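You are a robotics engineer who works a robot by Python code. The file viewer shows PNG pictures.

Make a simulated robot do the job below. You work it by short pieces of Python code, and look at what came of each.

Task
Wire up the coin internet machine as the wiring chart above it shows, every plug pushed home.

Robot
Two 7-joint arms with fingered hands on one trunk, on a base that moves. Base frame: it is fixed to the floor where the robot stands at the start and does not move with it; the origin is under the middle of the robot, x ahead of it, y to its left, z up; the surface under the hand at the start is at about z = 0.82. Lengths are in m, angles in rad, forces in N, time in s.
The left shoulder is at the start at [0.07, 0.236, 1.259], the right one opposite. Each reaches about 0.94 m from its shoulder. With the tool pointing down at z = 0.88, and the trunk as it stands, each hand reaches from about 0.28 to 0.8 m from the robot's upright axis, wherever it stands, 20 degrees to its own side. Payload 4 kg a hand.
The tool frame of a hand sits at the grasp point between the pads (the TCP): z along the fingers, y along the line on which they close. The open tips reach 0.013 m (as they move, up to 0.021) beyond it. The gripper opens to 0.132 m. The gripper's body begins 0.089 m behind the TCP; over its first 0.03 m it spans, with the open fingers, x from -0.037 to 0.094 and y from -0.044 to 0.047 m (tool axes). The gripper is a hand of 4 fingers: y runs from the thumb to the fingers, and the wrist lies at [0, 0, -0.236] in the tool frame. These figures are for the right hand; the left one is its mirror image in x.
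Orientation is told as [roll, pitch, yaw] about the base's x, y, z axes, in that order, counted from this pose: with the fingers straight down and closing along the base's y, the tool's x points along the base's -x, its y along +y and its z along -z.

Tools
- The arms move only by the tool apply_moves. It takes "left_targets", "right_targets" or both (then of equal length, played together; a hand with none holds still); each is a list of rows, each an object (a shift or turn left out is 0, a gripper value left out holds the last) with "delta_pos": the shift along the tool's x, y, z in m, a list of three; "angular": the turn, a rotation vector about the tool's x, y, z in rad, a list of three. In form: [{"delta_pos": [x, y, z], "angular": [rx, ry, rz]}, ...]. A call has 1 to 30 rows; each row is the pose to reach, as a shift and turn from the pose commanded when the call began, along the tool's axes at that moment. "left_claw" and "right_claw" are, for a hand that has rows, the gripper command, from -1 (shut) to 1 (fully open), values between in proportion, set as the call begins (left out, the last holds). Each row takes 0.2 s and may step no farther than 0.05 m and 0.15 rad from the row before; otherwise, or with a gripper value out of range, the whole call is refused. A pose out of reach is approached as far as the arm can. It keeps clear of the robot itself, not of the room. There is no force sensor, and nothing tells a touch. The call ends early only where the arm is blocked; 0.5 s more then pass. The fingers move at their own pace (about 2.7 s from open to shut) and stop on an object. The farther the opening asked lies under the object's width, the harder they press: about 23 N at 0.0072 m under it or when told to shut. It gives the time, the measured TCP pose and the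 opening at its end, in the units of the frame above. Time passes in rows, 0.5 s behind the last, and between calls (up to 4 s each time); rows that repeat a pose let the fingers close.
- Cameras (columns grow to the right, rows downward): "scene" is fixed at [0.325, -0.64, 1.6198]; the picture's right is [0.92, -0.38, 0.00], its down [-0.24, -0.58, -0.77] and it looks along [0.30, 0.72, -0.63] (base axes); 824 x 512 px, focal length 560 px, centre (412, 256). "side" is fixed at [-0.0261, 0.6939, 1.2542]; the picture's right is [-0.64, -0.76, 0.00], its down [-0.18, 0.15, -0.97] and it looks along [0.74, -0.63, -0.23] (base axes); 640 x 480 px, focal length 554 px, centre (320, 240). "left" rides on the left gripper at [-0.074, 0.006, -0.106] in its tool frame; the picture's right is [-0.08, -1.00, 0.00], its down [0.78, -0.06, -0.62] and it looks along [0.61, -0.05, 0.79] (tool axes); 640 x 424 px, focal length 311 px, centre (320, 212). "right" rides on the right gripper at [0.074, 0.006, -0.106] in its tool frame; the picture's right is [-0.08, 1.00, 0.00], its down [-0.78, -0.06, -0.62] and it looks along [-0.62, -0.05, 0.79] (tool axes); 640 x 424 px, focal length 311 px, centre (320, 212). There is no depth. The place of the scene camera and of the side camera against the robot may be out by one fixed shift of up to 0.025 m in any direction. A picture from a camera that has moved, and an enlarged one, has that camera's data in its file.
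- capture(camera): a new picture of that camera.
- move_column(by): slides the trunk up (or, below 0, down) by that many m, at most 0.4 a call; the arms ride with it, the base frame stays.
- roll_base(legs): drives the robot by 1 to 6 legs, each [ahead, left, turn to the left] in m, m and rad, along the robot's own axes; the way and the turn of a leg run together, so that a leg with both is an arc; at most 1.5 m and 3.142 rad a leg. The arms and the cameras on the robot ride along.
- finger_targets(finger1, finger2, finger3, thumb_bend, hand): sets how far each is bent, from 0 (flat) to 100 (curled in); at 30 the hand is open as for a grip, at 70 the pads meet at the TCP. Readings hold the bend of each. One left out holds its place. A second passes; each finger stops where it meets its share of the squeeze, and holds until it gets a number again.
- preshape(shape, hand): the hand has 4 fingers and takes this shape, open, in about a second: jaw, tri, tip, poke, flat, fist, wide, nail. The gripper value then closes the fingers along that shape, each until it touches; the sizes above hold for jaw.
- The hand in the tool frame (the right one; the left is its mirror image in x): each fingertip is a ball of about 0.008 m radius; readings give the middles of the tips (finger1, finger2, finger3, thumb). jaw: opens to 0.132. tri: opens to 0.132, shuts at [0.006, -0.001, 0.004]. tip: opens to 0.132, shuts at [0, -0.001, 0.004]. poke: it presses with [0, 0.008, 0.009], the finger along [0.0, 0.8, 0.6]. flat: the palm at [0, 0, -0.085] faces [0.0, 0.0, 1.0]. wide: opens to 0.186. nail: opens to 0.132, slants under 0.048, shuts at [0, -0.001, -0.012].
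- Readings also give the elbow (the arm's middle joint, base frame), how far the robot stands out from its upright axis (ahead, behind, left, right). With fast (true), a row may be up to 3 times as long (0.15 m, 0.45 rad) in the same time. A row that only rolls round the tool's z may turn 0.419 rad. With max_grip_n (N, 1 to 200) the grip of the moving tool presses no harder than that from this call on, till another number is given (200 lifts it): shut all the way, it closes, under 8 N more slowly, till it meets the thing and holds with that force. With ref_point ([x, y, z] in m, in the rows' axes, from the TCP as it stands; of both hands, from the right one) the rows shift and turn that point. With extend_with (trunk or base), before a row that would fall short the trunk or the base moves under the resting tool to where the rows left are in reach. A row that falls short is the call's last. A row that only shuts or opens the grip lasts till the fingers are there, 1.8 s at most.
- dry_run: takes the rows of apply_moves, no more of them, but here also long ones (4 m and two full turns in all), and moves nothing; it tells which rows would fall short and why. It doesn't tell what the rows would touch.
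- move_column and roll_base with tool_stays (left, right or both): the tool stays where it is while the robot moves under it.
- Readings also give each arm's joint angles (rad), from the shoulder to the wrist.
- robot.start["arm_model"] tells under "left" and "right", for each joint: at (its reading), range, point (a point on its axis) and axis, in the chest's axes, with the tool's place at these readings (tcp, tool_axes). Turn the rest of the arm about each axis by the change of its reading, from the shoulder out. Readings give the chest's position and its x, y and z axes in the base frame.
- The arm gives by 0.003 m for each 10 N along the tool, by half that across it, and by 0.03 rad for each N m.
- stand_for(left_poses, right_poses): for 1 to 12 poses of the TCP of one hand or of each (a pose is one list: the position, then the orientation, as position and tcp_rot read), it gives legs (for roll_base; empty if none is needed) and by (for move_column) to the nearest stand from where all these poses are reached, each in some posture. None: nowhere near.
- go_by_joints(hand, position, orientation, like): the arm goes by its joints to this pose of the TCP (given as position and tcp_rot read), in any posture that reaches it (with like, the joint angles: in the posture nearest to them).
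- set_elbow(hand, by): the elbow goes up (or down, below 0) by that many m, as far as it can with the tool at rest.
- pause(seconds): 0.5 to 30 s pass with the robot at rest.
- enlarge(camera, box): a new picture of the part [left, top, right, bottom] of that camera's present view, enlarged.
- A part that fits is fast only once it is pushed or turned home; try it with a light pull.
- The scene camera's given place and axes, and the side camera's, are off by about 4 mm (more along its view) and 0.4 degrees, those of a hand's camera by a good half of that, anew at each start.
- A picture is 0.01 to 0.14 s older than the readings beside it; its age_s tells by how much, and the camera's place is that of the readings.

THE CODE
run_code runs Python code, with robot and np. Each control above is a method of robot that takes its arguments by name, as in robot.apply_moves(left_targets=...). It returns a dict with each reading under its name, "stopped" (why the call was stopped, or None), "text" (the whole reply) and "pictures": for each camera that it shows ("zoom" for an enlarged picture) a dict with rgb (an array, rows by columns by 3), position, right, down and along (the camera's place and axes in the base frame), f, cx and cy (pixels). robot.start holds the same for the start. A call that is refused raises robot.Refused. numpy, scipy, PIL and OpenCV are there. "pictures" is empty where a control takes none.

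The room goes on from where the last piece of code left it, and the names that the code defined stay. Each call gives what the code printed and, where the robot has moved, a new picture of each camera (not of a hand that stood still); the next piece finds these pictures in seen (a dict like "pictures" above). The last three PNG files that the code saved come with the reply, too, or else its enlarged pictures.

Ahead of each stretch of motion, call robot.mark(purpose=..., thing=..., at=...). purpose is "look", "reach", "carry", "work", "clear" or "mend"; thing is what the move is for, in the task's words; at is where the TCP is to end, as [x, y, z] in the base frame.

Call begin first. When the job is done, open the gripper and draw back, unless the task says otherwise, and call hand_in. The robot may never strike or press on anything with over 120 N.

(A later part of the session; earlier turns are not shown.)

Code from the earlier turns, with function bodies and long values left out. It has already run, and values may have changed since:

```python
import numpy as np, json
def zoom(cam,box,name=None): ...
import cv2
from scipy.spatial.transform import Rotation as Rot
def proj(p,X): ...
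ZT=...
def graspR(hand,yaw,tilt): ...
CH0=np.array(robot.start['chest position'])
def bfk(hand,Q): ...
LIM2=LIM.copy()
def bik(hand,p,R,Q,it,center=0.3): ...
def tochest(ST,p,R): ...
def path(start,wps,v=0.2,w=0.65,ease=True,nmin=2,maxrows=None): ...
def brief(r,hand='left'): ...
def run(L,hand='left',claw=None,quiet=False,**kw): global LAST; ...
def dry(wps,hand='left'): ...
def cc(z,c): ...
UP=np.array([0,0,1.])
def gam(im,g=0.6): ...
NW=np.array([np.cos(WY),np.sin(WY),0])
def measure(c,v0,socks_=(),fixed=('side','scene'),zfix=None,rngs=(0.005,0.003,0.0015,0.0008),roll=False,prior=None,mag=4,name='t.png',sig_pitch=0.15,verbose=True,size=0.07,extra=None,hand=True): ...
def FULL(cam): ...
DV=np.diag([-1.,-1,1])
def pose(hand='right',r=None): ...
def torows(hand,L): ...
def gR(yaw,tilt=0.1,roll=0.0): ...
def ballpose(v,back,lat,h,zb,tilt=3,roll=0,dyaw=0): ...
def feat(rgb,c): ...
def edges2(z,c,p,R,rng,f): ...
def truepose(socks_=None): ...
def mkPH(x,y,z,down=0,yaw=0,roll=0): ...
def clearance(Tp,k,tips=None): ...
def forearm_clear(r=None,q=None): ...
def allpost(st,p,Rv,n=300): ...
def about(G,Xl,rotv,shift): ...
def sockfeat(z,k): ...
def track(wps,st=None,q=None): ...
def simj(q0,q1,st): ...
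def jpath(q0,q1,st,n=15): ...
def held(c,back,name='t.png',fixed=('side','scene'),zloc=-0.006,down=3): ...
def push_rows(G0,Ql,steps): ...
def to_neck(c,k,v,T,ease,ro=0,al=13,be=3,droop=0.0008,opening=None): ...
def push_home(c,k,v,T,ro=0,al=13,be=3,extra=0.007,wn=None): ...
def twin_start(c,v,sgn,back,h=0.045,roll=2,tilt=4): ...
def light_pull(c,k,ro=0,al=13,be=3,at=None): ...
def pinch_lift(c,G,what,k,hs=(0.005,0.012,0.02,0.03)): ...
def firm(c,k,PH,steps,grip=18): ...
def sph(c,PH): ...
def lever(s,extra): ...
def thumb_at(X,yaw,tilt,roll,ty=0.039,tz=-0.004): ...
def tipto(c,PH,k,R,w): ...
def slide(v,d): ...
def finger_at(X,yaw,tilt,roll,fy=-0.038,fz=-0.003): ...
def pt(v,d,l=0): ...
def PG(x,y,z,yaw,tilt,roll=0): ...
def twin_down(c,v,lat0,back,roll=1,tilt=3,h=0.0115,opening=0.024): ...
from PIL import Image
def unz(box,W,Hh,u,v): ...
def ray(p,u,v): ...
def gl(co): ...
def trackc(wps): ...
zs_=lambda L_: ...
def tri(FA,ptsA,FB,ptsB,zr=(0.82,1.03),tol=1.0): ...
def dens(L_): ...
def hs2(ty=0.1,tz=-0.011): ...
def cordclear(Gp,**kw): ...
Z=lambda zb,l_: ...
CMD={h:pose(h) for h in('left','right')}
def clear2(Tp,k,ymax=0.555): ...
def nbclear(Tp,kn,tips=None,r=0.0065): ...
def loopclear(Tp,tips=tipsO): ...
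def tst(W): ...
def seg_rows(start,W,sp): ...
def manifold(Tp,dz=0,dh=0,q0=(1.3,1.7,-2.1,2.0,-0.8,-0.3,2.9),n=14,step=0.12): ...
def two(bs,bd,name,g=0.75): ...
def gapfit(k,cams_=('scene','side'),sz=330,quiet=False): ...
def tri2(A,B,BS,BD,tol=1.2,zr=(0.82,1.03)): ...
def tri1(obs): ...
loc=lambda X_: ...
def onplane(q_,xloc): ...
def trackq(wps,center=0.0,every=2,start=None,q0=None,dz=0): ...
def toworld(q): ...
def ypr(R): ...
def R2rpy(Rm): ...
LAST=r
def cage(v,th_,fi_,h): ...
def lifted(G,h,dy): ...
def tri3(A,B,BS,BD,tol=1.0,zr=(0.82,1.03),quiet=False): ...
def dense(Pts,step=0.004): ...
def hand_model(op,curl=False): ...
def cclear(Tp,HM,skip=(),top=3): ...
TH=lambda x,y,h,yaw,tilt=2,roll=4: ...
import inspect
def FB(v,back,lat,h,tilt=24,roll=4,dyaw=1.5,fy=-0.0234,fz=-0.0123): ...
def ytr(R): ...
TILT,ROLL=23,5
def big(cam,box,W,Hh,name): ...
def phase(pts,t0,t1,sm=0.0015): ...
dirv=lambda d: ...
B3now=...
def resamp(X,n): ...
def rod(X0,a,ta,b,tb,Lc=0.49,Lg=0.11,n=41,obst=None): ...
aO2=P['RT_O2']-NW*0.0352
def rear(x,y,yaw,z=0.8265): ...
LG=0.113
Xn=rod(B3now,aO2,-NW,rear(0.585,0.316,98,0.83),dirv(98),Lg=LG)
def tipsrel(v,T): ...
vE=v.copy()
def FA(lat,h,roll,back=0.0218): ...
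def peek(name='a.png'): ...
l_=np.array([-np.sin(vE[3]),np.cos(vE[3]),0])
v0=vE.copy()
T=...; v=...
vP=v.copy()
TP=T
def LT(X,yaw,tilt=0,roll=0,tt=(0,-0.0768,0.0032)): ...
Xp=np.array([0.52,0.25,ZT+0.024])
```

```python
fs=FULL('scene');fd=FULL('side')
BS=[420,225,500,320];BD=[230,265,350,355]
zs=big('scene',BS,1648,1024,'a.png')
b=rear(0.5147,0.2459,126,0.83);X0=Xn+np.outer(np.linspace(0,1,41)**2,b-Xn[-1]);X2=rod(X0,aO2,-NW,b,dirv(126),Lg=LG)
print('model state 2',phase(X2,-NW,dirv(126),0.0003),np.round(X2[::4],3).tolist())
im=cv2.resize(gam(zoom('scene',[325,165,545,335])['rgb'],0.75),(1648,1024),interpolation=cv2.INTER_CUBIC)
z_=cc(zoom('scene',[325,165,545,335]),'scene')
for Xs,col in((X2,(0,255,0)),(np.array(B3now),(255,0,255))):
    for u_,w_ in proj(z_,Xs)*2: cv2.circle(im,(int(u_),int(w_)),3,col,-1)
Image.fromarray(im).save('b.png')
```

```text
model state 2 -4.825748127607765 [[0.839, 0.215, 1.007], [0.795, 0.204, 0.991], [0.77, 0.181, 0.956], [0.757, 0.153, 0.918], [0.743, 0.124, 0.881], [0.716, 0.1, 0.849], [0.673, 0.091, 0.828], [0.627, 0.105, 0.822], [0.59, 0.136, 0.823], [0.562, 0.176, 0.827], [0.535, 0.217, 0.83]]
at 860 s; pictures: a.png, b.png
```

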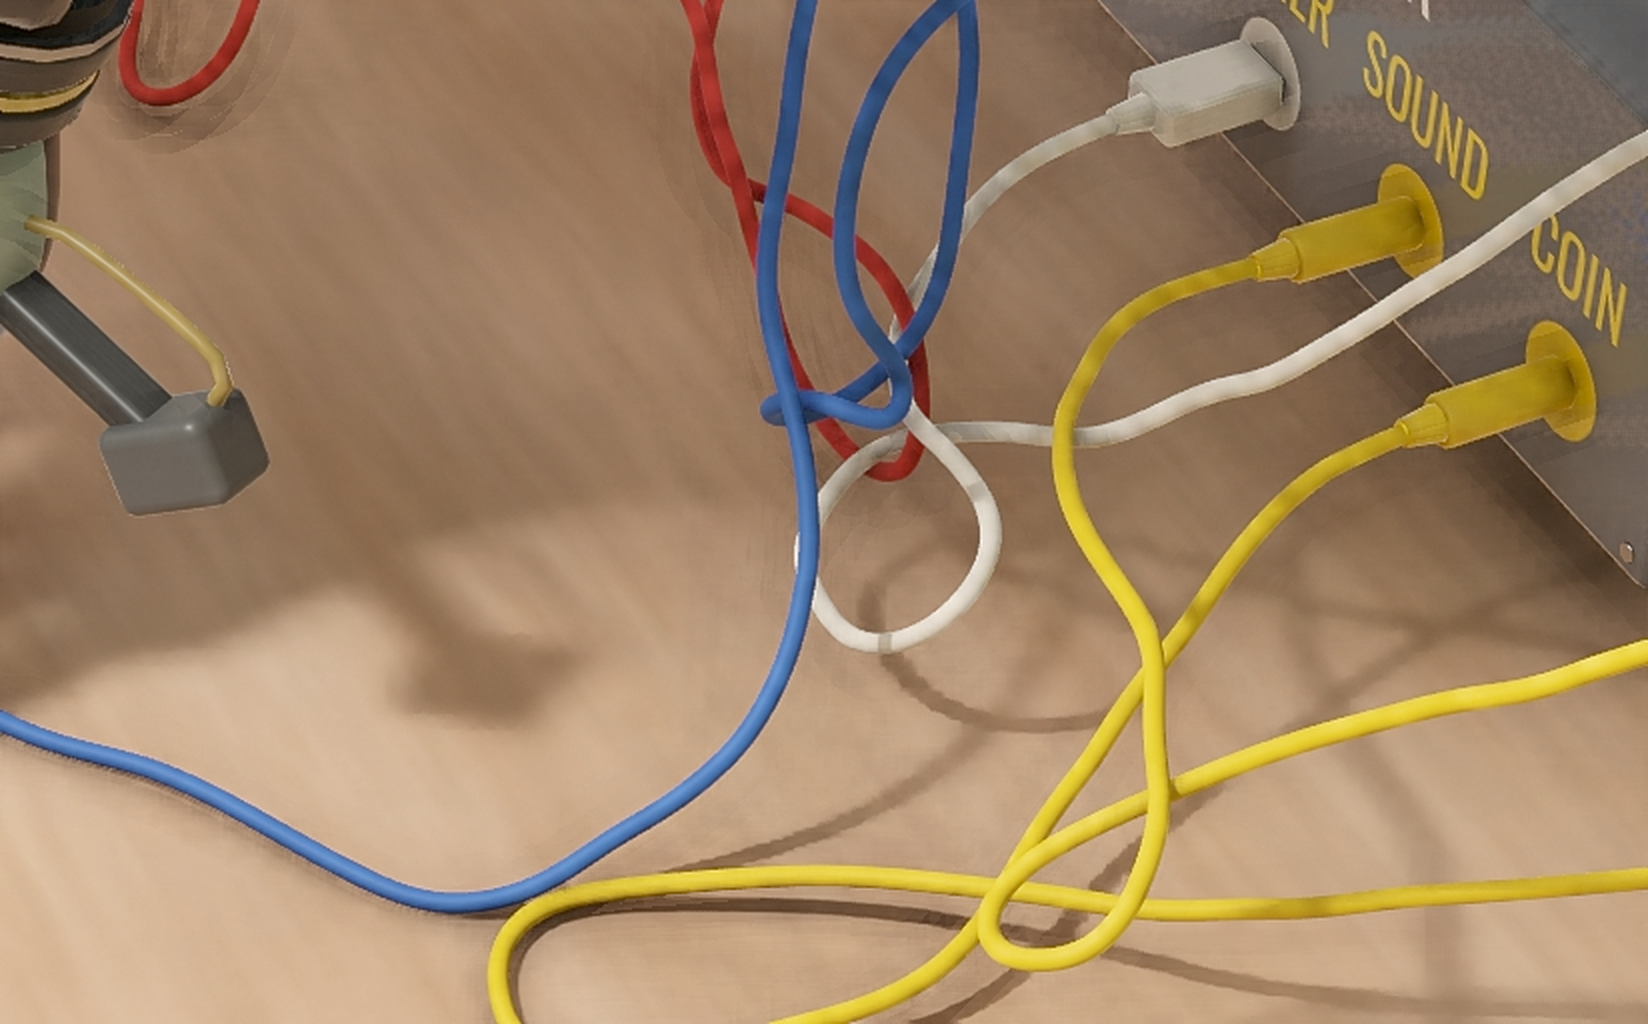

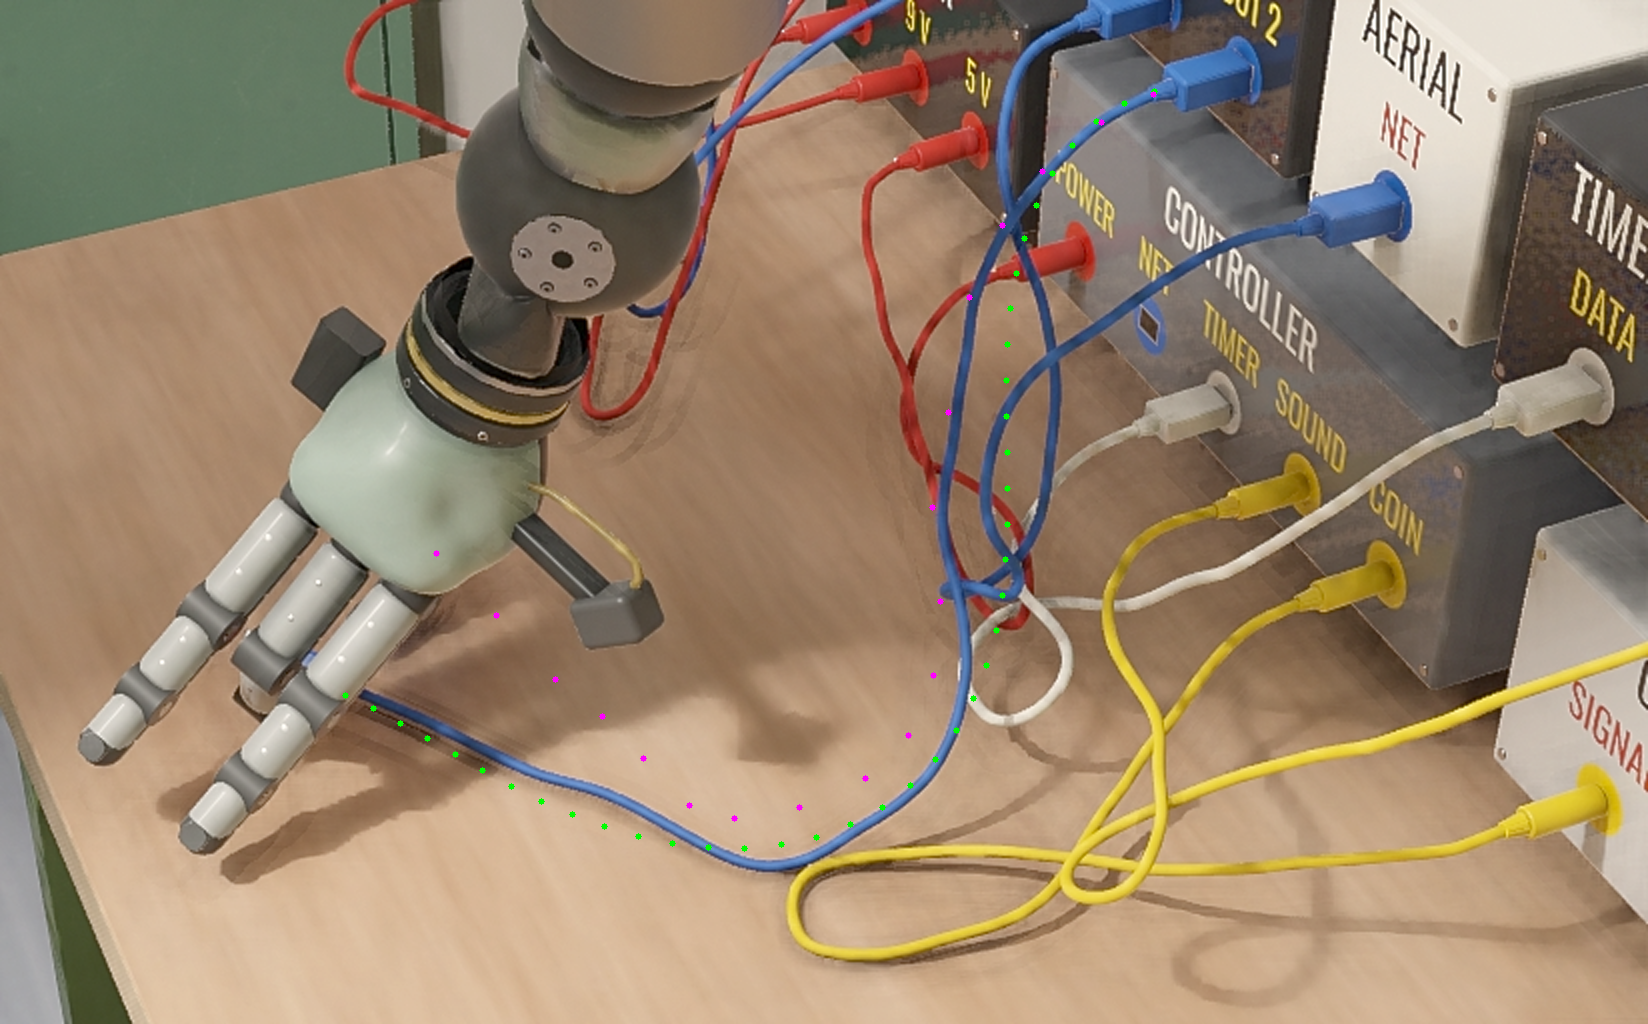

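```python
import time
def sim2(traj,pr,Tend,dt=1e-4,rec=20):
    """2D plug (y left, z up, mm, N). traj(t)->(cy,cz,roll,S,F): middle of the balls, roll (finger side up, rad), spacing asked, force limit (0: none)"""
    n=len(pr['mu']);a,b,re=7.15,6.2,0.5;m=pr['W']/9810.;I=m*(14.3**2+12.4**2)/12*1.5
    ph=np.radians(pr['ph0']).copy();y=pr['y0'].copy();z=(a-re)*abs(np.sin(ph))+(b-re)*abs(np.cos(ph))+re
    vy=np.zeros(n);vz=np.zeros(n);w=np.zeros(n);br=np.zeros((8,n));S=np.zeros(n)+traj(0)[3]+pr['dS'];out=[]
    cor=[(sa*(a-re),sb*(b-re)) for sa in(1,-1) for sb in(1,-1)];prev=None;sq=np.zeros(n)
    for it in range(int(Tend/dt)):
        cy,cz,ro,Sa,Fl=traj(it*dt);cz=cz+pr['dz'];ro=ro+pr['dro']
        tgt=Sa+pr['dS']
        if Fl>0: S+=dt*np.clip(np.where(sq>Fl,(sq-Fl)*8,np.maximum((tgt-S)*20,-np.minimum(25,(Fl-sq)*8+3))),-45,45)
        else: S+=dt*np.clip((tgt-S)*20,-45,45)
        c_,s_=np.cos(ph),np.sin(ph);Fy=-pr['kl']*(y-pr['y0'])-0.002*vy;Fz=-pr['W']-0.002*vz;M=-pr['k']*(ph-np.radians(pr['ph0']))-pr['k']*0.06*w
        for j,(u,v_) in enumerate(cor):
            ry=u*c_-v_*s_;rz=u*s_+v_*c_-re;pen=-(z+rz);on=pen>0
            N=np.where(on,np.maximum(15*pen-0.004*(vz+w*ry),0),0);vt=vy-w*rz
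            br[j]=np.clip(br[j]+8*vt*dt,-pr['mb']*N,pr['mb']*N);f=-br[j]
            Fy=Fy+f;Fz=Fz+N;M=M+ry*N-rz*f
        cr,sr=np.cos(ro),np.sin(ro);pts=[]
        for sg in(1,-1):
            by=cy+sg*S/2*cr;bz=np.maximum(cz+sg*S/2*sr,10.0);hr=ro+0.06
            pts.append((by,bz,8.0,pr['mu'],sg));pts.append((by-sg*4.6*np.cos(hr)+8.6*np.sin(hr),bz-sg*4.6*np.sin(hr)-8.6*np.cos(hr),0.6,pr['mn'],sg))
        if prev is None: prev=[(p[0],p[1]) for p in pts]
        H=np.zeros((2,n))
        for j,(py,pz,r,mu,sg) in enumerate(pts):
            dy,dz=py-y,pz-z;u=dy*c_+dz*s_;v_=-dy*s_+dz*c_;qu=np.clip(u,-a+re,a-re);qv=np.clip(v_,-b+re,b-re);eu,ev=u-qu,v_-qv;d=np.hypot(eu,ev)+1e-9
            pen=r+re-d;ny=(eu*c_-ev*s_)/d;nz=(eu*s_+ev*c_)/d;ry=qu*c_-qv*s_+re*ny;rz=qu*s_+qv*c_+re*nz
            uy=vy-w*rz-(py-prev[j][0])/dt;uz=vz+w*ry-(pz-prev[j][1])/dt
            N=np.where(pen>0,np.maximum(pr['kf']*pen+0.002*(uy*ny+uz*nz),0),0);vt=-uy*nz+uz*ny
            br[4+j]=np.clip(br[4+j]*(1-dt*pr['cr'])+pr['kf']*0.7*vt*dt,-mu*N,mu*N);f=-br[4+j]
            fy=-N*ny-f*nz;fz=-N*nz+f*ny;Fy=Fy+fy;Fz=Fz+fz;M=M+ry*fz-rz*fy;H[j//2]+=-sg*(fy*cr+fz*sr)
        prev=[(p[0],p[1]) for p in pts];sq=H.min(0)
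        vy+=Fy/m*dt;vz+=Fz/m*dt;w+=M/I*dt;y+=vy*dt;z+=vz*dt;ph+=w*dt
        if it%int(0.1/dt)==0: out.append(np.c_[y,z,np.degrees(ph),S,sq])
    out.append(np.c_[y,z,np.degrees(ph),S,sq]);return np.array(out)
def keys(K):
    K=np.array(K,float)
    def f(t): return tuple(np.interp(t,K[:,0],K[:,i]) for i in(1,2,3))+tuple(K[min(np.searchsorted(K[:,0],t,side='right')-1,len(K)-1),i] for i in(4,5))
    return f
def byfinger(t,fy,fz,ro,S,F=0,Sg=None):
    r=np.radians(ro);Sg=S if Sg is None else Sg;return [t,fy-Sg/2*np.cos(r),fz-Sg/2*np.sin(r),r,S,F]
rs_=np.random.RandomState(1);n=400
def samp(n,ph0,err=1):
    W=np.full(n,0.08)
    return dict(W=W,mu=rs_.uniform(0.4,1.3,n),mn=rs_.uniform(0.1,0.6,n),mb=rs_.uniform(0.25,0.9,n),k=0.76*rs_.uniform(1.2,6,n),kl=rs_.uniform(0,0.002,n),kf=rs_.uniform(2,6,n),cr=rs_.uniform(0,6,n),ph0=np.full(n,float(ph0)),y0=rs_.normal(0,0.7,n)*err,dS=rs_.normal(0,0.7,n)*err,dz=rs_.normal(0,0.5,n)*err,dro=rs_.normal(0,0.02,n)*err)
PRM=samp(n,-55,0);t0=time.time()
# the last arc, as measured (finger ended 9.7 left of the first axis, 16.1 high)
o1=sim2(keys([byfinger(0,19.8,11.3,3,45),byfinger(0.2,19.8,11.3,3,45),byfinger(0.6,15.7,11.6,3,45),byfinger(0.8,14,13.3,4.3,45),byfinger(1.0,12,14.9,6,45),byfinger(1.2,9.7,16.1,7.5,45),byfinger(2,9.7,16.1,7.5,45)]),PRM,1.8)
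print(time.time()-t0);print(np.percentile(o1[0,:,2],[5,50,95]),np.percentile(o1[-1,:,2],[5,25,50,75,95]),np.percentile(o1[-1,:,0],[5,50,95]))
PRM2=dict(PRM);PRM2['ph0']=np.full(n,-51.5)
o2=sim2(keys([[0,0,10.8,0.04,43,0],[0.2,0,10.8,0.04,16,5],[3,0,10.8,0.04,16,5]]),PRM2,1.8)
print(np.percentile(o2[-1,:,2],[5,25,50,75,95]))
ok=(abs(o1[-1,:,2]+43)<4)&(o2[-1,:,2]<-80);print(ok.sum())
for k_ in('mu','mb','k','cr'): print(k_,np.percentile(PRM[k_][ok],[5,50,95]) if ok.any() else None)
```

```text
21.21588969230652
[-55. -55. -55.] [-51.1551 -47.7941 -43.9539 -34.2507 -23.511 ] [-5.2964 -3.5975 -3.0066]
[-85.2004 -83.3127 -79.1151 -73.0463 -63.1055]
72
mu [0.434  0.6646 1.2313]
mb [0.3797 0.6377 0.8707]
k [1.6189 2.902  4.1315]
cr [1.9203 4.4361 5.7495]
at 860 s; pictures: none, as the robot has not moved
```

```python
idx=np.where(ok)[0]
def post(n,ph0):
    p=samp(n,ph0);j=rs_.choice(idx,n)
    for k_ in('mu','mn','mb','k','kl','kf','cr'): p[k_]=PRM[k_][j]
    return p
def multi(Ks,ph0s,n=60,Tend=2.6):
    """several trajectories at once"""
    fs_=[keys(K) for K in Ks];ps=[post(n,p0) for p0 in ph0s];p={k_:np.concatenate([q[k_] for q in ps]) for k_ in ps[0]}
    tt=np.arange(0,Tend+0.01,0.005);TB=np.array([[f(t) for f in fs_] for t in tt])
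    def tr(t):
        i=min(int(t/0.005),len(tt)-2);u=t/0.005-i;A=TB[i];Bv=A*(1-u)+TB[i+1]*u
        return np.repeat(Bv[:,0],n),np.repeat(Bv[:,1],n),np.repeat(Bv[:,2],n),np.repeat(A[:,3],n),np.repeat(A[:,4],n)
    o=sim2(tr,p,Tend,dt=1.5e-4)
    return o.reshape(len(o),len(Ks),n,5)
src=inspect.getsource(sim2).replace("""        if Fl>0: S+=dt*np.clip(np.where(sq>Fl,(sq-Fl)*8,np.maximum((tgt-S)*20,-np.minimum(25,(Fl-sq)*8+3))),-45,45)
        else: S+=dt*np.clip((tgt-S)*20,-45,45)""","""        Fq=np.where(Fl>0,Fl,23.);S+=dt*np.clip(np.where(sq>Fq,(sq-Fq)*8,np.maximum((tgt-S)*20,-np.minimum(30,(Fq-sq)*8+3))),-45,45)""")
exec(src)
def edgeK(ro0,S,fy=17.0,push=0,F=3):
    return [byfinger(0,fy+3,10.4,ro0-6,S,F),byfinger(0.3,fy-push,10.4,ro0-3,S,F),byfinger(0.5,fy-push,10.4,ro0,S,F),byfinger(1.5,fy-push-1,10.4,0,S,F),[1.7,*byfinger(0,fy-push-1,10.4,0,S)[1:4],16,5],[2.6,*byfinger(0,fy-push-1,10.4,0,S)[1:4],16,5]]
Ks=[edgeK(-14,31),edgeK(-14,29),edgeK(-14,33),edgeK(-14,31,push=3),edgeK(-14,33,push=3),edgeK(-14,29,push=3),edgeK(-14,31),edgeK(-14,31,push=3),edgeK(-8,33,push=3),edgeK(-4,34,push=3)]
p0=[-58]*6+[-66]*2+[-58]*2
t0=time.time();o=multi(Ks,p0);print(time.time()-t0)
for i in range(len(Ks)): print(i,p0[i],'flat',np.mean(o[-1,i,:,2]>-25).round(2),np.round(np.median(o[::3,i,:,2],axis=1),0))
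```

```text
27.802035093307495
0 -58 flat 0.6 [-58. -51. -53. -44. -31. -19. -16. -11.  -8.  -7.]
1 -58 flat 0.98 [-58. -49. -47. -39. -25. -12.  -8.  -6.  -4.  -4.]
2 -58 flat 0.03 [-58. -60. -60. -60. -60. -61. -66. -79. -83. -85.]
3 -58 flat 0.57 [-58. -56. -54. -47. -34. -22. -17. -11.  -8.  -8.]
4 -58 flat 0.02 [-58. -60. -60. -60. -60. -60. -65. -77. -81. -84.]
5 -58 flat 0.95 [-58. -40. -36. -31. -21.  -9.  -6.  -4.  -3.  -3.]
6 -66 flat 0.55 [-66. -56. -51. -47. -24. -18. -14.  -9.  -7.  -5.]
7 -66 flat 0.27 [-66. -65. -65. -65. -66. -67. -72. -80. -83. -85.]
8 -58 flat 0.3 [-58. -54. -54. -53. -52. -52. -57. -73. -80. -82.]
9 -58 flat 0.07 [-58. -58. -58. -58. -58. -58. -60. -79. -82. -84.]
at 860 s; pictures: none, as the robot has not moved
```

```python
def edgeK2(ro0,S,fy=17.0,F=3,t1=1.5,ro1=0):
    return [byfinger(0,fy+2,10.4,ro0-8,S,F),byfinger(0.3,fy,10.4,ro0-4,S,F),byfinger(0.5,fy,10.4,ro0,S,F),byfinger(t1,fy-1,10.4,ro1,S,F),[t1+0.2,*byfinger(0,fy-1,10.4,ro1,S)[1:4],16,5],[2.6,*byfinger(0,fy-1,10.4,ro1,S)[1:4],16,5]]
def closeK(ro,fy,F,tr0,tr1,S0=38):
    A=byfinger(0,fy,10.4,ro,S0,F);B=byfinger(0,fy,10.4,ro,S0,F)
    c0=np.array(A[1:4]);c1=np.array([c0[0],10.4+31/2*np.sin(np.radians(-ro)),c0[2]]);c2=np.array([c0[0],10.4,0])
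    return [[0,*c0,S0,F],[0.1,*c0,16,F],[tr0,*c1,16,F],[tr1,*c2,16,F],[2.6,*c2,16,5]]
Ks=[edgeK2(-18,27),edgeK2(-22,25),edgeK2(-18,27),edgeK2(-22,25),edgeK2(-16,29),closeK(-14,19,1,0.5,1.3),closeK(-14,19,3,0.4,1.0),closeK(-8,17,2,0.4,1.0),closeK(-20,19,2,0.6,1.4),closeK(-14,19,1,0.5,1.3)]
p0=[-58,-58,-66,-66,-66,-58,-58,-58,-58,-66]
t0=time.time();o=multi(Ks,p0);print(time.time()-t0)
for i in range(len(Ks)): print(i,p0[i],'flat',np.mean(o[-1,i,:,2]>-25).round(2),np.round(np.median(o[::3,i,:,2],axis=1),0),np.round(np.median(o[-1,i,:,:2],axis=0),1))
```

```text
28.797809839248657
0 -58 flat 0.92 [-58. -55. -53. -50. -43. -20. -13.  -9.  -6.  -5.] [2.2 7.3]
1 -58 flat 0.52 [-58. -59. -58. -56. -52. -41. -38. -36. -30. -19.] [2.9 7.5]
2 -66 flat 0.83 [-66. -60. -58. -56. -47. -24. -14. -10.  -7.  -5.] [2.3 7.4]
3 -66 flat 0.38 [-66. -65. -64. -63. -58. -46. -48. -52. -54. -57.] [3.2 8.3]
4 -66 flat 0.62 [-66. -59. -57. -52. -47. -22. -15. -11.  -8.  -7.] [1.4 7.6]
5 -58 flat 0.0 [-58. -60. -60. -61. -66. -69. -72. -74. -76. -77.] [1.  8.5]
6 -58 flat 0.0 [-58. -60. -60. -71. -76. -81. -83. -85. -86. -87.] [0.7 8.1]
7 -58 flat 0.0 [-58. -60. -61. -64. -75. -77. -80. -82. -83. -84.] [-1.6  8.3]
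8 -58 flat 0.53 [-58. -60. -60. -57. -52. -45. -43. -36. -26. -23.] [0.5 8.1]
9 -66 flat 0.0 [-66. -70. -71. -75. -78. -79. -80. -81. -82. -82.] [0.9 8. ]
at 860 s; pictures: none, as the robot has not moved
```

```python
def chain_pts(HM,Tp,mirror=False):
    X=[];r_=[]
    for n_,(Hp,hr) in HM.items():
        Hp=Hp*[1,-1,1] if mirror else Hp
        X.append(Tp[0]+Hp@Tp[1].T);r_.append(np.full(len(Hp),hr))
    return np.concatenate(X),np.concatenate(r_)
vFl=vP.copy();vFl[:3]=vE[:3]-l_*0.008;vFl[2]=ZT+0.0062;vFl[4:]=0
GR=ballpose(vFl,0.0222,0,0.0100,-0.012,TILT,5,dyaw=1.0)
XR,rR=chain_pts(hand_model(0.027),GR)
el=np.array(LAST['right_elbow']);wr=GR[0]+GR[1]@[0,0,-0.236];XR=np.r_[XR,np.linspace(wr,el,30)];rR=np.r_[rR,np.full(30,0.045)]
Xp=vFl[:3]+dirv(126)*0.001;Xp[2]=ZT+0.0205
HO=hand_model(0.132);st=np.array([[*LAST['robot x, y, heading'],LAST['chest position'][2]-CH0[2]]]);qL=np.array(LAST['left_joint angles'])
res=[]
for yaw in range(-90,270,20):
  for tilt in range(-60,61,15):
    for roll in range(-60,11,10):
        Tg=LT(Xp,yaw,tilt,roll);XL,rL=chain_pts(HO,Tg,True)
        if (XL[:,2]-rL-ZT).min()<0.006: continue
        cl=(np.linalg.norm(XL[:,None]-XR[None],axis=2)-rL[:,None]-rR[None]);
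        if cl.min()<0.004: continue
        res.append((yaw,tilt,roll,cl.min(),Tg))
print(len(res))
Pp=np.array([r_[4][0] for r_ in res]);Rr=np.array([r_[4][1] for r_ in res])
pc,Rc=tochest(np.repeat(st,len(res),0),Pp,Rr)
Q=np.repeat(qL[None],len(res),0);Q,m=bik('left',pc,Rc,Q,60,center=0.2)
o_=np.argsort(np.abs(Q-qL).sum(1)-3*np.minimum(m,0.3)+100*(m<0.1))
for i in o_[:14]:
    Tg=res[i][4];s_=robot.stand_for(left_poses=[[*Tg[0],*R2rpy(Tg[1])]])['text'].replace('\n',' ')
    print(res[i][:3],round(res[i][3],3),np.round(Tg[0],3),np.round(Q[i],2),round(m[i],2),s_[:90])
```

```text
440
(90, -30, -60) 0.007 [0.557 0.253 0.908] [ 0.53 -0.06 -1.63  1.46 -0.03 -0.43  0.88] 0.24 legs: [] by: 0.0
(110, -45, -60) 0.012 [0.554 0.266 0.908] [ 0.46 -0.03 -1.64  1.46  0.13 -0.36  0.9 ] 0.27 legs: [] by: 0.0
(90, -45, -60) 0.012 [0.557 0.254 0.908] [ 0.66 -0.07 -1.64  1.33 -0.22 -0.06  1.04] 0.23 legs: [] by: -0.1
(110, -45, -50) 0.012 [0.565 0.27  0.901] [ 0.55 -0.06 -1.62  1.44 -0.04 -0.43  1.17] 0.24 legs: [] by: -0.1
(110, -60, -60) 0.012 [0.554 0.267 0.908] [ 0.58 -0.01 -1.65  1.35 -0.05 -0.01  1.05] 0.29 legs: [] by: -0.1
(130, -60, -60) 0.012 [0.547 0.277 0.908] [ 0.36 -0.   -1.65  1.45  0.32 -0.25  0.87] 0.3 legs: [] by: 0.0
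(130, -60, -50) 0.012 [0.556 0.284 0.9  ] [ 0.44 -0.   -1.64  1.45  0.21 -0.31  1.12] 0.3 legs: [] by: 0.0
(-10, 45, -60) 0.012 [0.512 0.216 0.908] [ 0.59 -0.04 -1.67  1.44 -0.2  -0.14  0.2 ] 0.26 legs: [] by: 0.0
(90, -30, -50) 0.012 [0.568 0.253 0.901] [ 0.62 -0.13 -1.59  1.4  -0.25 -0.5   1.13] 0.17 legs: [] by: -0.1
(130, -60, -40) 0.012 [0.563 0.291 0.891] [ 0.51 -0.01 -1.63  1.42  0.07 -0.33  1.37] 0.29 legs: [] by: -0.1
(-10, 45, -50) 0.012 [0.51  0.205 0.901] [ 0.54 -0.07 -1.64  1.47 -0.23 -0.34  0.05] 0.23 legs: [] by: 0.0
(-10, 30, -60) 0.012 [0.513 0.216 0.908] [ 0.77 -0.14 -1.67  1.29 -0.48  0.05  0.37] 0.16 legs: [] by: -0.1
(110, -60, -50) 0.012 [0.565 0.27  0.9  ] [ 0.64 -0.05 -1.63  1.3  -0.16 -0.02  1.26] 0.25 legs: [] by: -0.1
(110, -45, -40) 0.012 [0.574 0.273 0.892] [ 0.63 -0.11 -1.59  1.37 -0.25 -0.43  1.42] 0.19 legs: [] by: -0.1
at 860 s; pictures: scene, side
```

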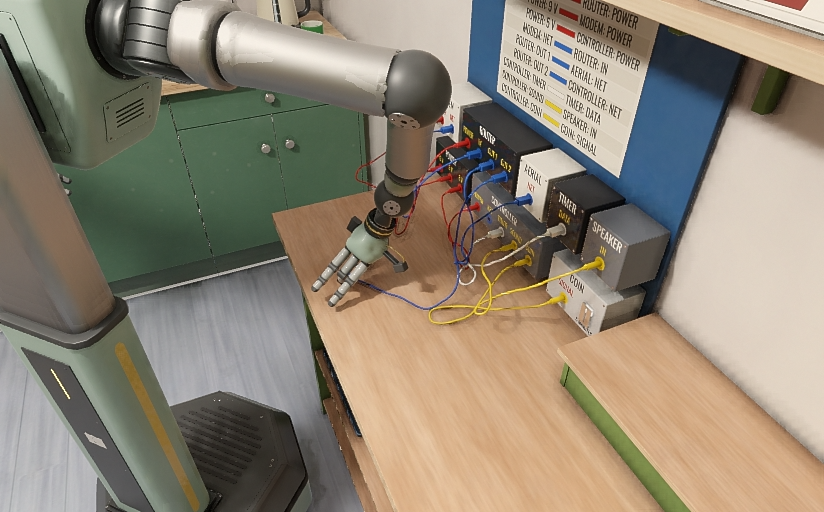

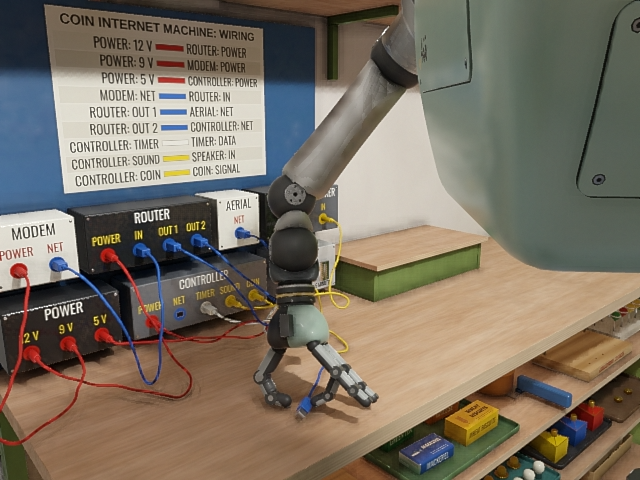

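```python
def LD(X,az,dn,spin,tt=(0,-0.0768,0.0032)):
    """left hand pointing along azimuth az, dn below level, thumb underneath, turned by spin about its axis"""
    z_=dirv(az)*np.cos(np.radians(dn))-UP*np.sin(np.radians(dn));y_=UP-z_*(UP@z_);y_/=np.linalg.norm(y_)
    R=Rot.from_rotvec(z_*np.radians(spin)).as_matrix()@np.c_[np.cross(y_,z_),y_,z_];return np.array(X)-R@np.array(tt),R
HOb={k_:v_ for k_,v_ in HO.items() if k_!='thumb'}
res=[]
for az in range(-70,1,10):
  for dn in (15,25,35,45):
    for spin in range(-60,61,15):
        Tg=LD(Xp,az,dn,spin);XL,rL=chain_pts(HO,Tg,True);XB,rB=chain_pts(HOb,Tg,True)
        if (XL[:,2]-rL-ZT).min()<0.006: continue
        cl=(np.linalg.norm(XB[:,None]-XR[None],axis=2)-rB[:,None]-rR[None]).min()
        if cl<0.02: continue
        res.append((az,dn,spin,cl,Tg))
Pp=np.array([r_[4][0] for r_ in res]);Rr=np.array([r_[4][1] for r_ in res])
pc,Rc=tochest(np.repeat(st,len(res),0),Pp,Rr)
Q=np.repeat(qL[None],len(res),0);Q,m=bik('left',pc,Rc,Q,60,center=0.2)
print(len(res));cnt=0
for i in np.argsort(-np.array([min(r_[3],0.05) for r_ in res])*8-np.minimum(m,0.3)):
    if m[i]<0.15: continue
    Tg=res[i][4];s_=robot.stand_for(left_poses=[[*Tg[0],*R2rpy(Tg[1])]],right_poses=[[*LAST['right_position'],*LAST['right_tcp_rot']]])['text'].replace('\n',' ')
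    print(res[i][:3],round(res[i][3],3),np.round(Tg[0],3),np.round(Q[i],2),round(m[i],2),s_[:60]);cnt+=1
    if cnt>24: break
print(LIM2)
```

```text
170
(-60, 15, 60) 0.051 [0.466 0.212 0.878] [ 0.58  0.01 -1.73  1.36 -0.21  0.14 -0.53] 0.31 legs: [] by: -0.1
(-50, 15, 60) 0.05 [0.474 0.203 0.878] [ 0.46  0.02 -1.71  1.41 -0.06 -0.01 -0.59] 0.32 legs: [] by: -0.1
(-50, 15, 45) 0.059 [0.486 0.208 0.894] [ 0.5   0.01 -1.7   1.43 -0.08 -0.03 -0.29] 0.31 legs: [] by: -0.1
(-20, 15, -45) 0.087 [0.549 0.299 0.894] [ 0.35  0.01 -1.64  1.42  0.36 -0.24  1.19] 0.31 legs: [] by: -0.1
(-20, 15, -60) 0.103 [0.55  0.312 0.878] [ 0.35  0.02 -1.63  1.38  0.35 -0.19  1.47] 0.32 legs: [] by: -0.1
(-30, 15, -45) 0.076 [0.557 0.293 0.894] [ 0.46  0.02 -1.63  1.39  0.16 -0.15  1.3 ] 0.32 legs: [] by: -0.1
(-30, 15, -60) 0.092 [0.56  0.306 0.878] [ 0.46  0.02 -1.62  1.34  0.15 -0.09  1.56] 0.32 legs: [] by: -0.1
(-30, 15, -30) 0.054 [0.552 0.278 0.906] [ 0.45  0.01 -1.64  1.43  0.18 -0.19  1.02] 0.31 legs: [] by: -0.1
(-40, 15, 45) 0.05 [0.494 0.203 0.894] [ 0.37 -0.   -1.68  1.44  0.08 -0.14 -0.38] 0.3 legs: [] by: -0.1
(-60, 15, 45) 0.061 [0.479 0.215 0.894] [ 0.61 -0.   -1.72  1.37 -0.22  0.13 -0.24] 0.3 legs: [] by: -0.1
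(-20, 25, -60) 0.09 [0.556 0.309 0.877] [ 0.42 -0.   -1.64  1.44  0.24 -0.45  1.55] 0.3 legs: [] by: 0.0
(-40, 15, -45) 0.065 [0.564 0.286 0.894] [ 0.56 -0.01 -1.63  1.31 -0.02 -0.01  1.36] 0.29 legs: [] by: -0.1
(-30, 25, -60) 0.086 [0.565 0.302 0.877] [ 0.52 -0.01 -1.61  1.4   0.02 -0.33  1.63] 0.29 legs: [] by: -0.1
(-20, 15, -30) 0.063 [0.547 0.283 0.906] [ 0.33 -0.01 -1.64  1.44  0.38 -0.28  0.9 ] 0.29 legs: [] by: 0.0
(-10, 15, -60) 0.094 [0.539 0.316 0.878] [ 0.22 -0.01 -1.62  1.38  0.55 -0.23  1.35] 0.29 legs: [] by: -0.1
(-40, 15, 60) 0.048 [0.483 0.196 0.878] [ 0.34  0.   -1.69  1.41  0.1  -0.11 -0.68] 0.3 legs: [] by: -0.1
(-40, 15, -60) 0.082 [0.569 0.298 0.878] [ 0.55 -0.02 -1.62  1.24 -0.03  0.05  1.61] 0.28 legs: [] by: -0.1
(-50, 25, 60) 0.049 [0.478 0.198 0.877] [ 0.49 -0.02 -1.68  1.47 -0.19 -0.25 -0.54] 0.28 legs: [] by: 0.0
(-30, 25, -45) 0.071 [0.565 0.288 0.891] [ 0.53 -0.03 -1.62  1.43  0.03 -0.38  1.38] 0.27 legs: [] by: -0.1
(-20, 25, -45) 0.082 [0.558 0.296 0.891] [ 0.43 -0.03 -1.65  1.46  0.26 -0.5   1.28] 0.27 legs: [] by: 0.0
(-10, 15, -45) 0.087 [0.541 0.303 0.894] [ 0.22 -0.03 -1.62  1.41  0.56 -0.27  1.06] 0.27 legs: [] by: -0.1
(-60, 25, 60) 0.049 [0.47  0.207 0.877] [ 0.61 -0.03 -1.7   1.42 -0.34 -0.09 -0.49] 0.27 legs: [] by: -0.1
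(-10, 25, -60) 0.09 [0.545 0.315 0.877] [ 0.31 -0.04 -1.65  1.45  0.5  -0.52  1.42] 0.26 legs: [] by: 0.0
(-60, 15, 30) 0.048 [0.494 0.22  0.906] [ 0.64 -0.02 -1.71  1.36 -0.24  0.13  0.06] 0.28 legs: [] by: -0.1
(-70, 15, 60) 0.055 [0.46  0.222 0.878] [ 0.69 -0.04 -1.76  1.27 -0.34  0.33 -0.52] 0.26 legs: [] by: -0.1
[[-1.1519  2.9671]
 [-0.3     2.5656]
 [-2.5656  2.5656]
 [ 0.0349  2.5133]
 [-1.4661  1.4661]
 [-2.0071  2.0071]
 [-3.002   3.002 ]]
at 860 s; pictures: scene, side
```

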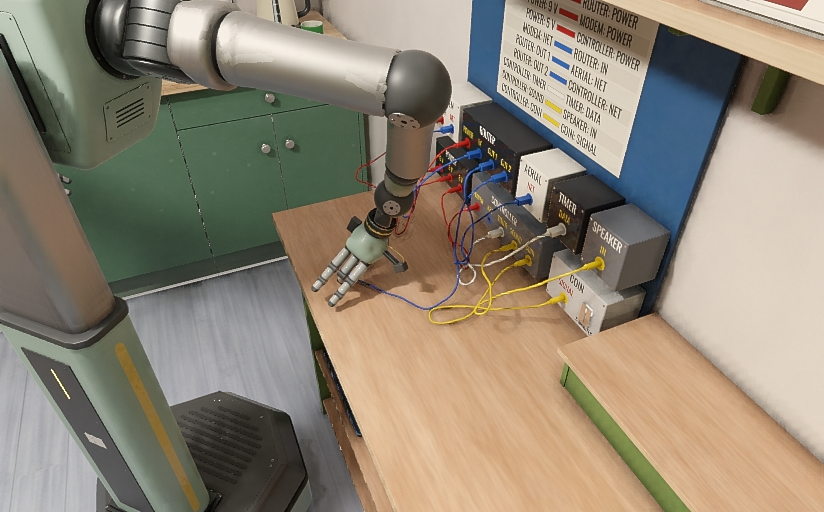

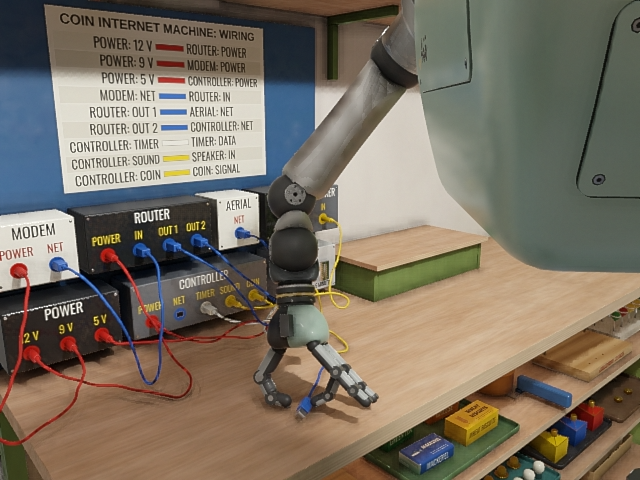

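```python
def fkL(q):
    pp,RR,_,pt=bfk('left',np.array([q],float));A=np.array(LAST['chest axes']);c0=np.array(LAST['chest position'])
    return c0+pp[0]@A,A.T@RR[0],c0+pt[0]@A
aP=dirv(126.7);lP=np.array([-aP[1],aP[0],0])
piv=vP[:3]+lP*0.0010;piv[2]=ZT
def LP(y,h,back=0.003): return LD(piv-aP*back+lP*y*1e-3+UP*h*1e-3,-20,25,-45)
HL=LP(0,38)
pc,Rc=tochest(st,HL[0],HL[1]);Qg,m=bik('left',pc,Rc,np.array([[0.43,-0.03,-1.65,1.46,0.26,-0.5,1.28]]),30,center=0.2);print(Qg,m)
pre=(HL[0]-dirv(-35)*0.10+UP*0.05,HL[1])
pc,Rc=tochest(st,pre[0],pre[1]);Qp,m=bik('left',pc,Rc,Qg,30,center=0.2);print(Qp,m)
for u in np.linspace(0,1,9):
    p_,R_,pt_=fkL(qL*(1-u)+Qp[0]*u);print(round(u,2),np.round(p_,3),np.round(R_[:,2],2),'elbow',np.round(pt_[3],3))
WL=[]
for u in (0.25,0.5,0.75):
    p_,R_,pt_=fkL(qL*(1-u)+Qp[0]*u);WL.append((p_,R_))
print(dry(WL+[pre,HL,LP(-12,21)],'left'))
```

```text
[[ 0.3857 -0.0286 -1.5948  1.5175  0.2409 -0.5376  1.2135]] [0.2714]
[[ 0.3595  0.2597 -1.563   1.9467  0.2473 -0.6688  1.1446]] [0.5597]
0.0 [-0.161  0.875  0.812] [ 0.    0.17 -0.98] elbow [-0.312  0.75   1.353]
0.12 [-0.071  0.876  0.794] [ 0.1   0.19 -0.98] elbow [-0.271  0.792  1.331]
0.25 [0.027 0.844 0.774] [ 0.22  0.15 -0.96] elbow [-0.225  0.821  1.297]
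0.38 [0.124 0.782 0.76 ] [ 0.35  0.08 -0.93] elbow [-0.179  0.834  1.255]
0.5 [0.216 0.698 0.76 ] [ 0.48 -0.02 -0.88] elbow [-0.134  0.83   1.206]
0.62 [0.297 0.601 0.779] [ 0.6  -0.13 -0.79] elbow [-0.093  0.809  1.156]
0.75 [0.367 0.504 0.821] [ 0.7  -0.22 -0.68] elbow [-0.056  0.772  1.11 ]
0.88 [0.425 0.418 0.882] [ 0.78 -0.28 -0.55] elbow [-0.024  0.722  1.07 ]
1.0 [0.473 0.353 0.958] [ 0.85 -0.31 -0.42] elbow [0.003 0.661 1.041]
every row is in reach
left fingertips at the last pose, as now bent (base frame): [[0.611, 0.339, 0.974], [0.609, 0.338, 0.936], [0.609, 0.377, 0.947], [0.529, 0.254, 0.841]]
at 860 s; pictures: scene, side
```

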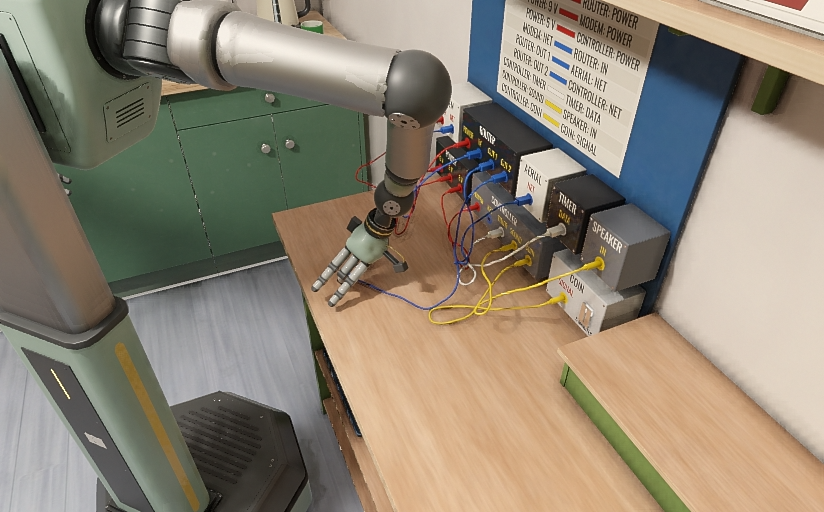

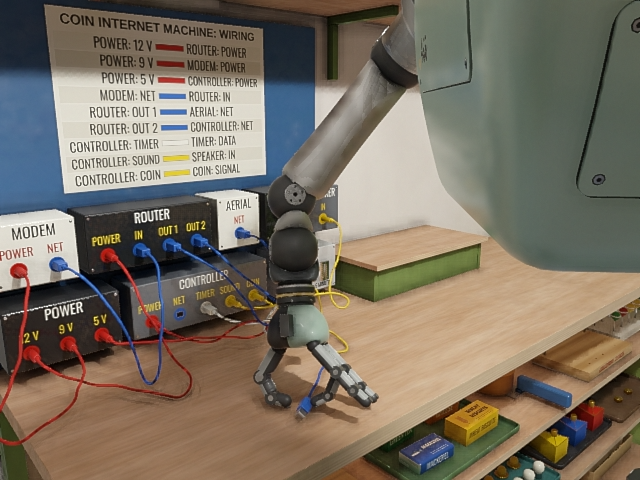

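```python
WL=[]
for u,z_ in ((0.25,0.835),(0.5,0.885),(0.75,0.945)):
    p_,R_,pt_=fkL(qL*(1-u)+Qp[0]*u);p_[2]=z_;WL.append((p_,R_))
WL[0]=(WL[0][0]+[0,-0.02,0],WL[0][1])
LL=path(CMD['left'],WL+[pre,HL],v=0.24,w=0.65)
print(len(LL));print(dry(LL,'left'))
XR0,rR0=chain_pts(hand_model(0.027),TP)
HOm={k_:(v_[0]*[1,-1,1],v_[1]) for k_,v_ in HO.items()}
for Tp in LL[::2]+[LL[-1],LP(-12,21)]:
    XL,rL=chain_pts(HO,Tp,True)
    d=np.sqrt(np.maximum(0.425-XL[:,0],0)**2+np.maximum(XL[:,1]-0.56,0)**2+np.maximum(XL[:,2]-ZT,0)**2)-rL
    print(np.round(Tp[0],3),'bench',round(d.min(),3),'right',round((np.linalg.norm(XL[:,None]-XR0[None],axis=2)-rL[:,None]-rR0[None]).min(),3),cclear(Tp,HOm,skip=('B3low','B3up'),top=1))
```

```text
23
every row is in reach
left fingertips at the last pose, as now bent (base frame): [[0.602, 0.332, 0.991], [0.6, 0.33, 0.953], [0.6, 0.37, 0.964], [0.52, 0.247, 0.858]]
[-0.143  0.874  0.813] bench 0.54 right 0.8 [(858, 'rear', 'R1')]
[-0.063  0.855  0.822] bench 0.462 right 0.734 [(778, 'rear', 'R1')]
[0.023 0.825 0.834] bench 0.375 right 0.659 [(689, 'rear', 'R1')]
[0.103 0.784 0.852] bench 0.296 right 0.589 [(604, 'rear', 'R1')]
[0.178 0.73  0.873] bench 0.225 right 0.517 [(522, 'rear', 'R1')]
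[0.243 0.67  0.895] bench 0.181 right 0.442 [(452, 'rear', 'R1')]
[0.299 0.599 0.921] bench 0.152 right 0.371 [(395, 'rear', 'R1')]
[0.352 0.524 0.942] bench 0.133 right 0.303 [(343, 'f2', 'R1')]
[0.403 0.447 0.952] bench 0.092 right 0.23 [(285, 'f2', 'B1')]
[0.454 0.369 0.958] bench 0.076 right 0.123 [(233, 'f2', 'B1')]
[0.516 0.313 0.94 ] bench 0.059 right 0.042 [(167, 'f2', 'B1')]
[0.556 0.29  0.909] bench 0.028 right 0.011 [(122, 'f2', 'B1')]
[0.556 0.29  0.909] bench 0.028 right 0.011 [(122, 'f2', 'B1')]
[0.565 0.297 0.892] bench 0.011 right 0.007 [(106, 'f2', 'B1')]
at 860 s; pictures: scene, side
```

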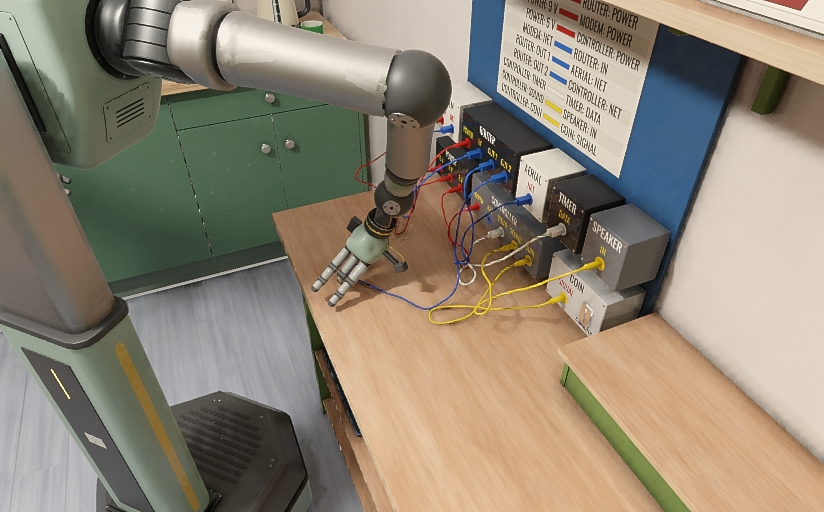

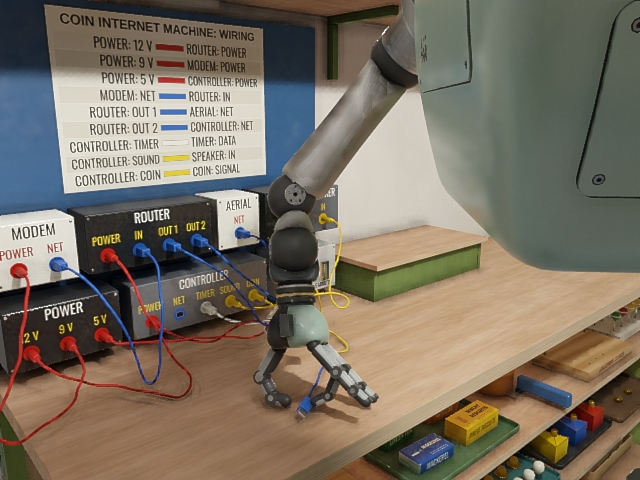

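```python
HL=LP(0,37,back=-0.005)
LL=path(CMD['left'],WL+[pre,HL],v=0.22,w=0.65)
robot.mark(purpose='mend',thing='left thumb to the blue plug, to hold it flat',at=HL[0].tolist())
r=run(LL,hand='left');brief(r,'right')
print(LAST['left_fingertips'],LAST['right_fingertips'])
peek()
```

```text
t 865.9 stopped None | pos [0.5534 0.2979 0.9056] err mm [ 2.4  1.8 -2. ] rot err [0.0054 0.004  0.0019] | grip 0.1311 q [0.618, -0.045, -1.854, 1.525, 0.344, -0.6, 1.487] chest z 1.3639
t 865.9 stopped None | pos [0.5324 0.238  0.8226] err mm [-0.6 -0.   0.2] rot err [ 0.001  -0.0024 -0.0003] | grip 0.0284 q [0.988, 1.501, -1.883, 1.913, -0.684, 0.124, -1.1] chest z 1.3639
[[-0.0235, 0.0999, -0.0103], [-0.0002, 0.0746, 0.0045], [0.0222, 0.1025, -0.0117], [0.0001, -0.0768, 0.0032]] [[0.0221, 0.1013, -0.0112], [0.0, 0.0213, -0.011], [-0.0224, 0.1, -0.0099], [0.0001, -0.0242, -0.0127]]
at 866 s; pictures: scene, left, side, a.png
```

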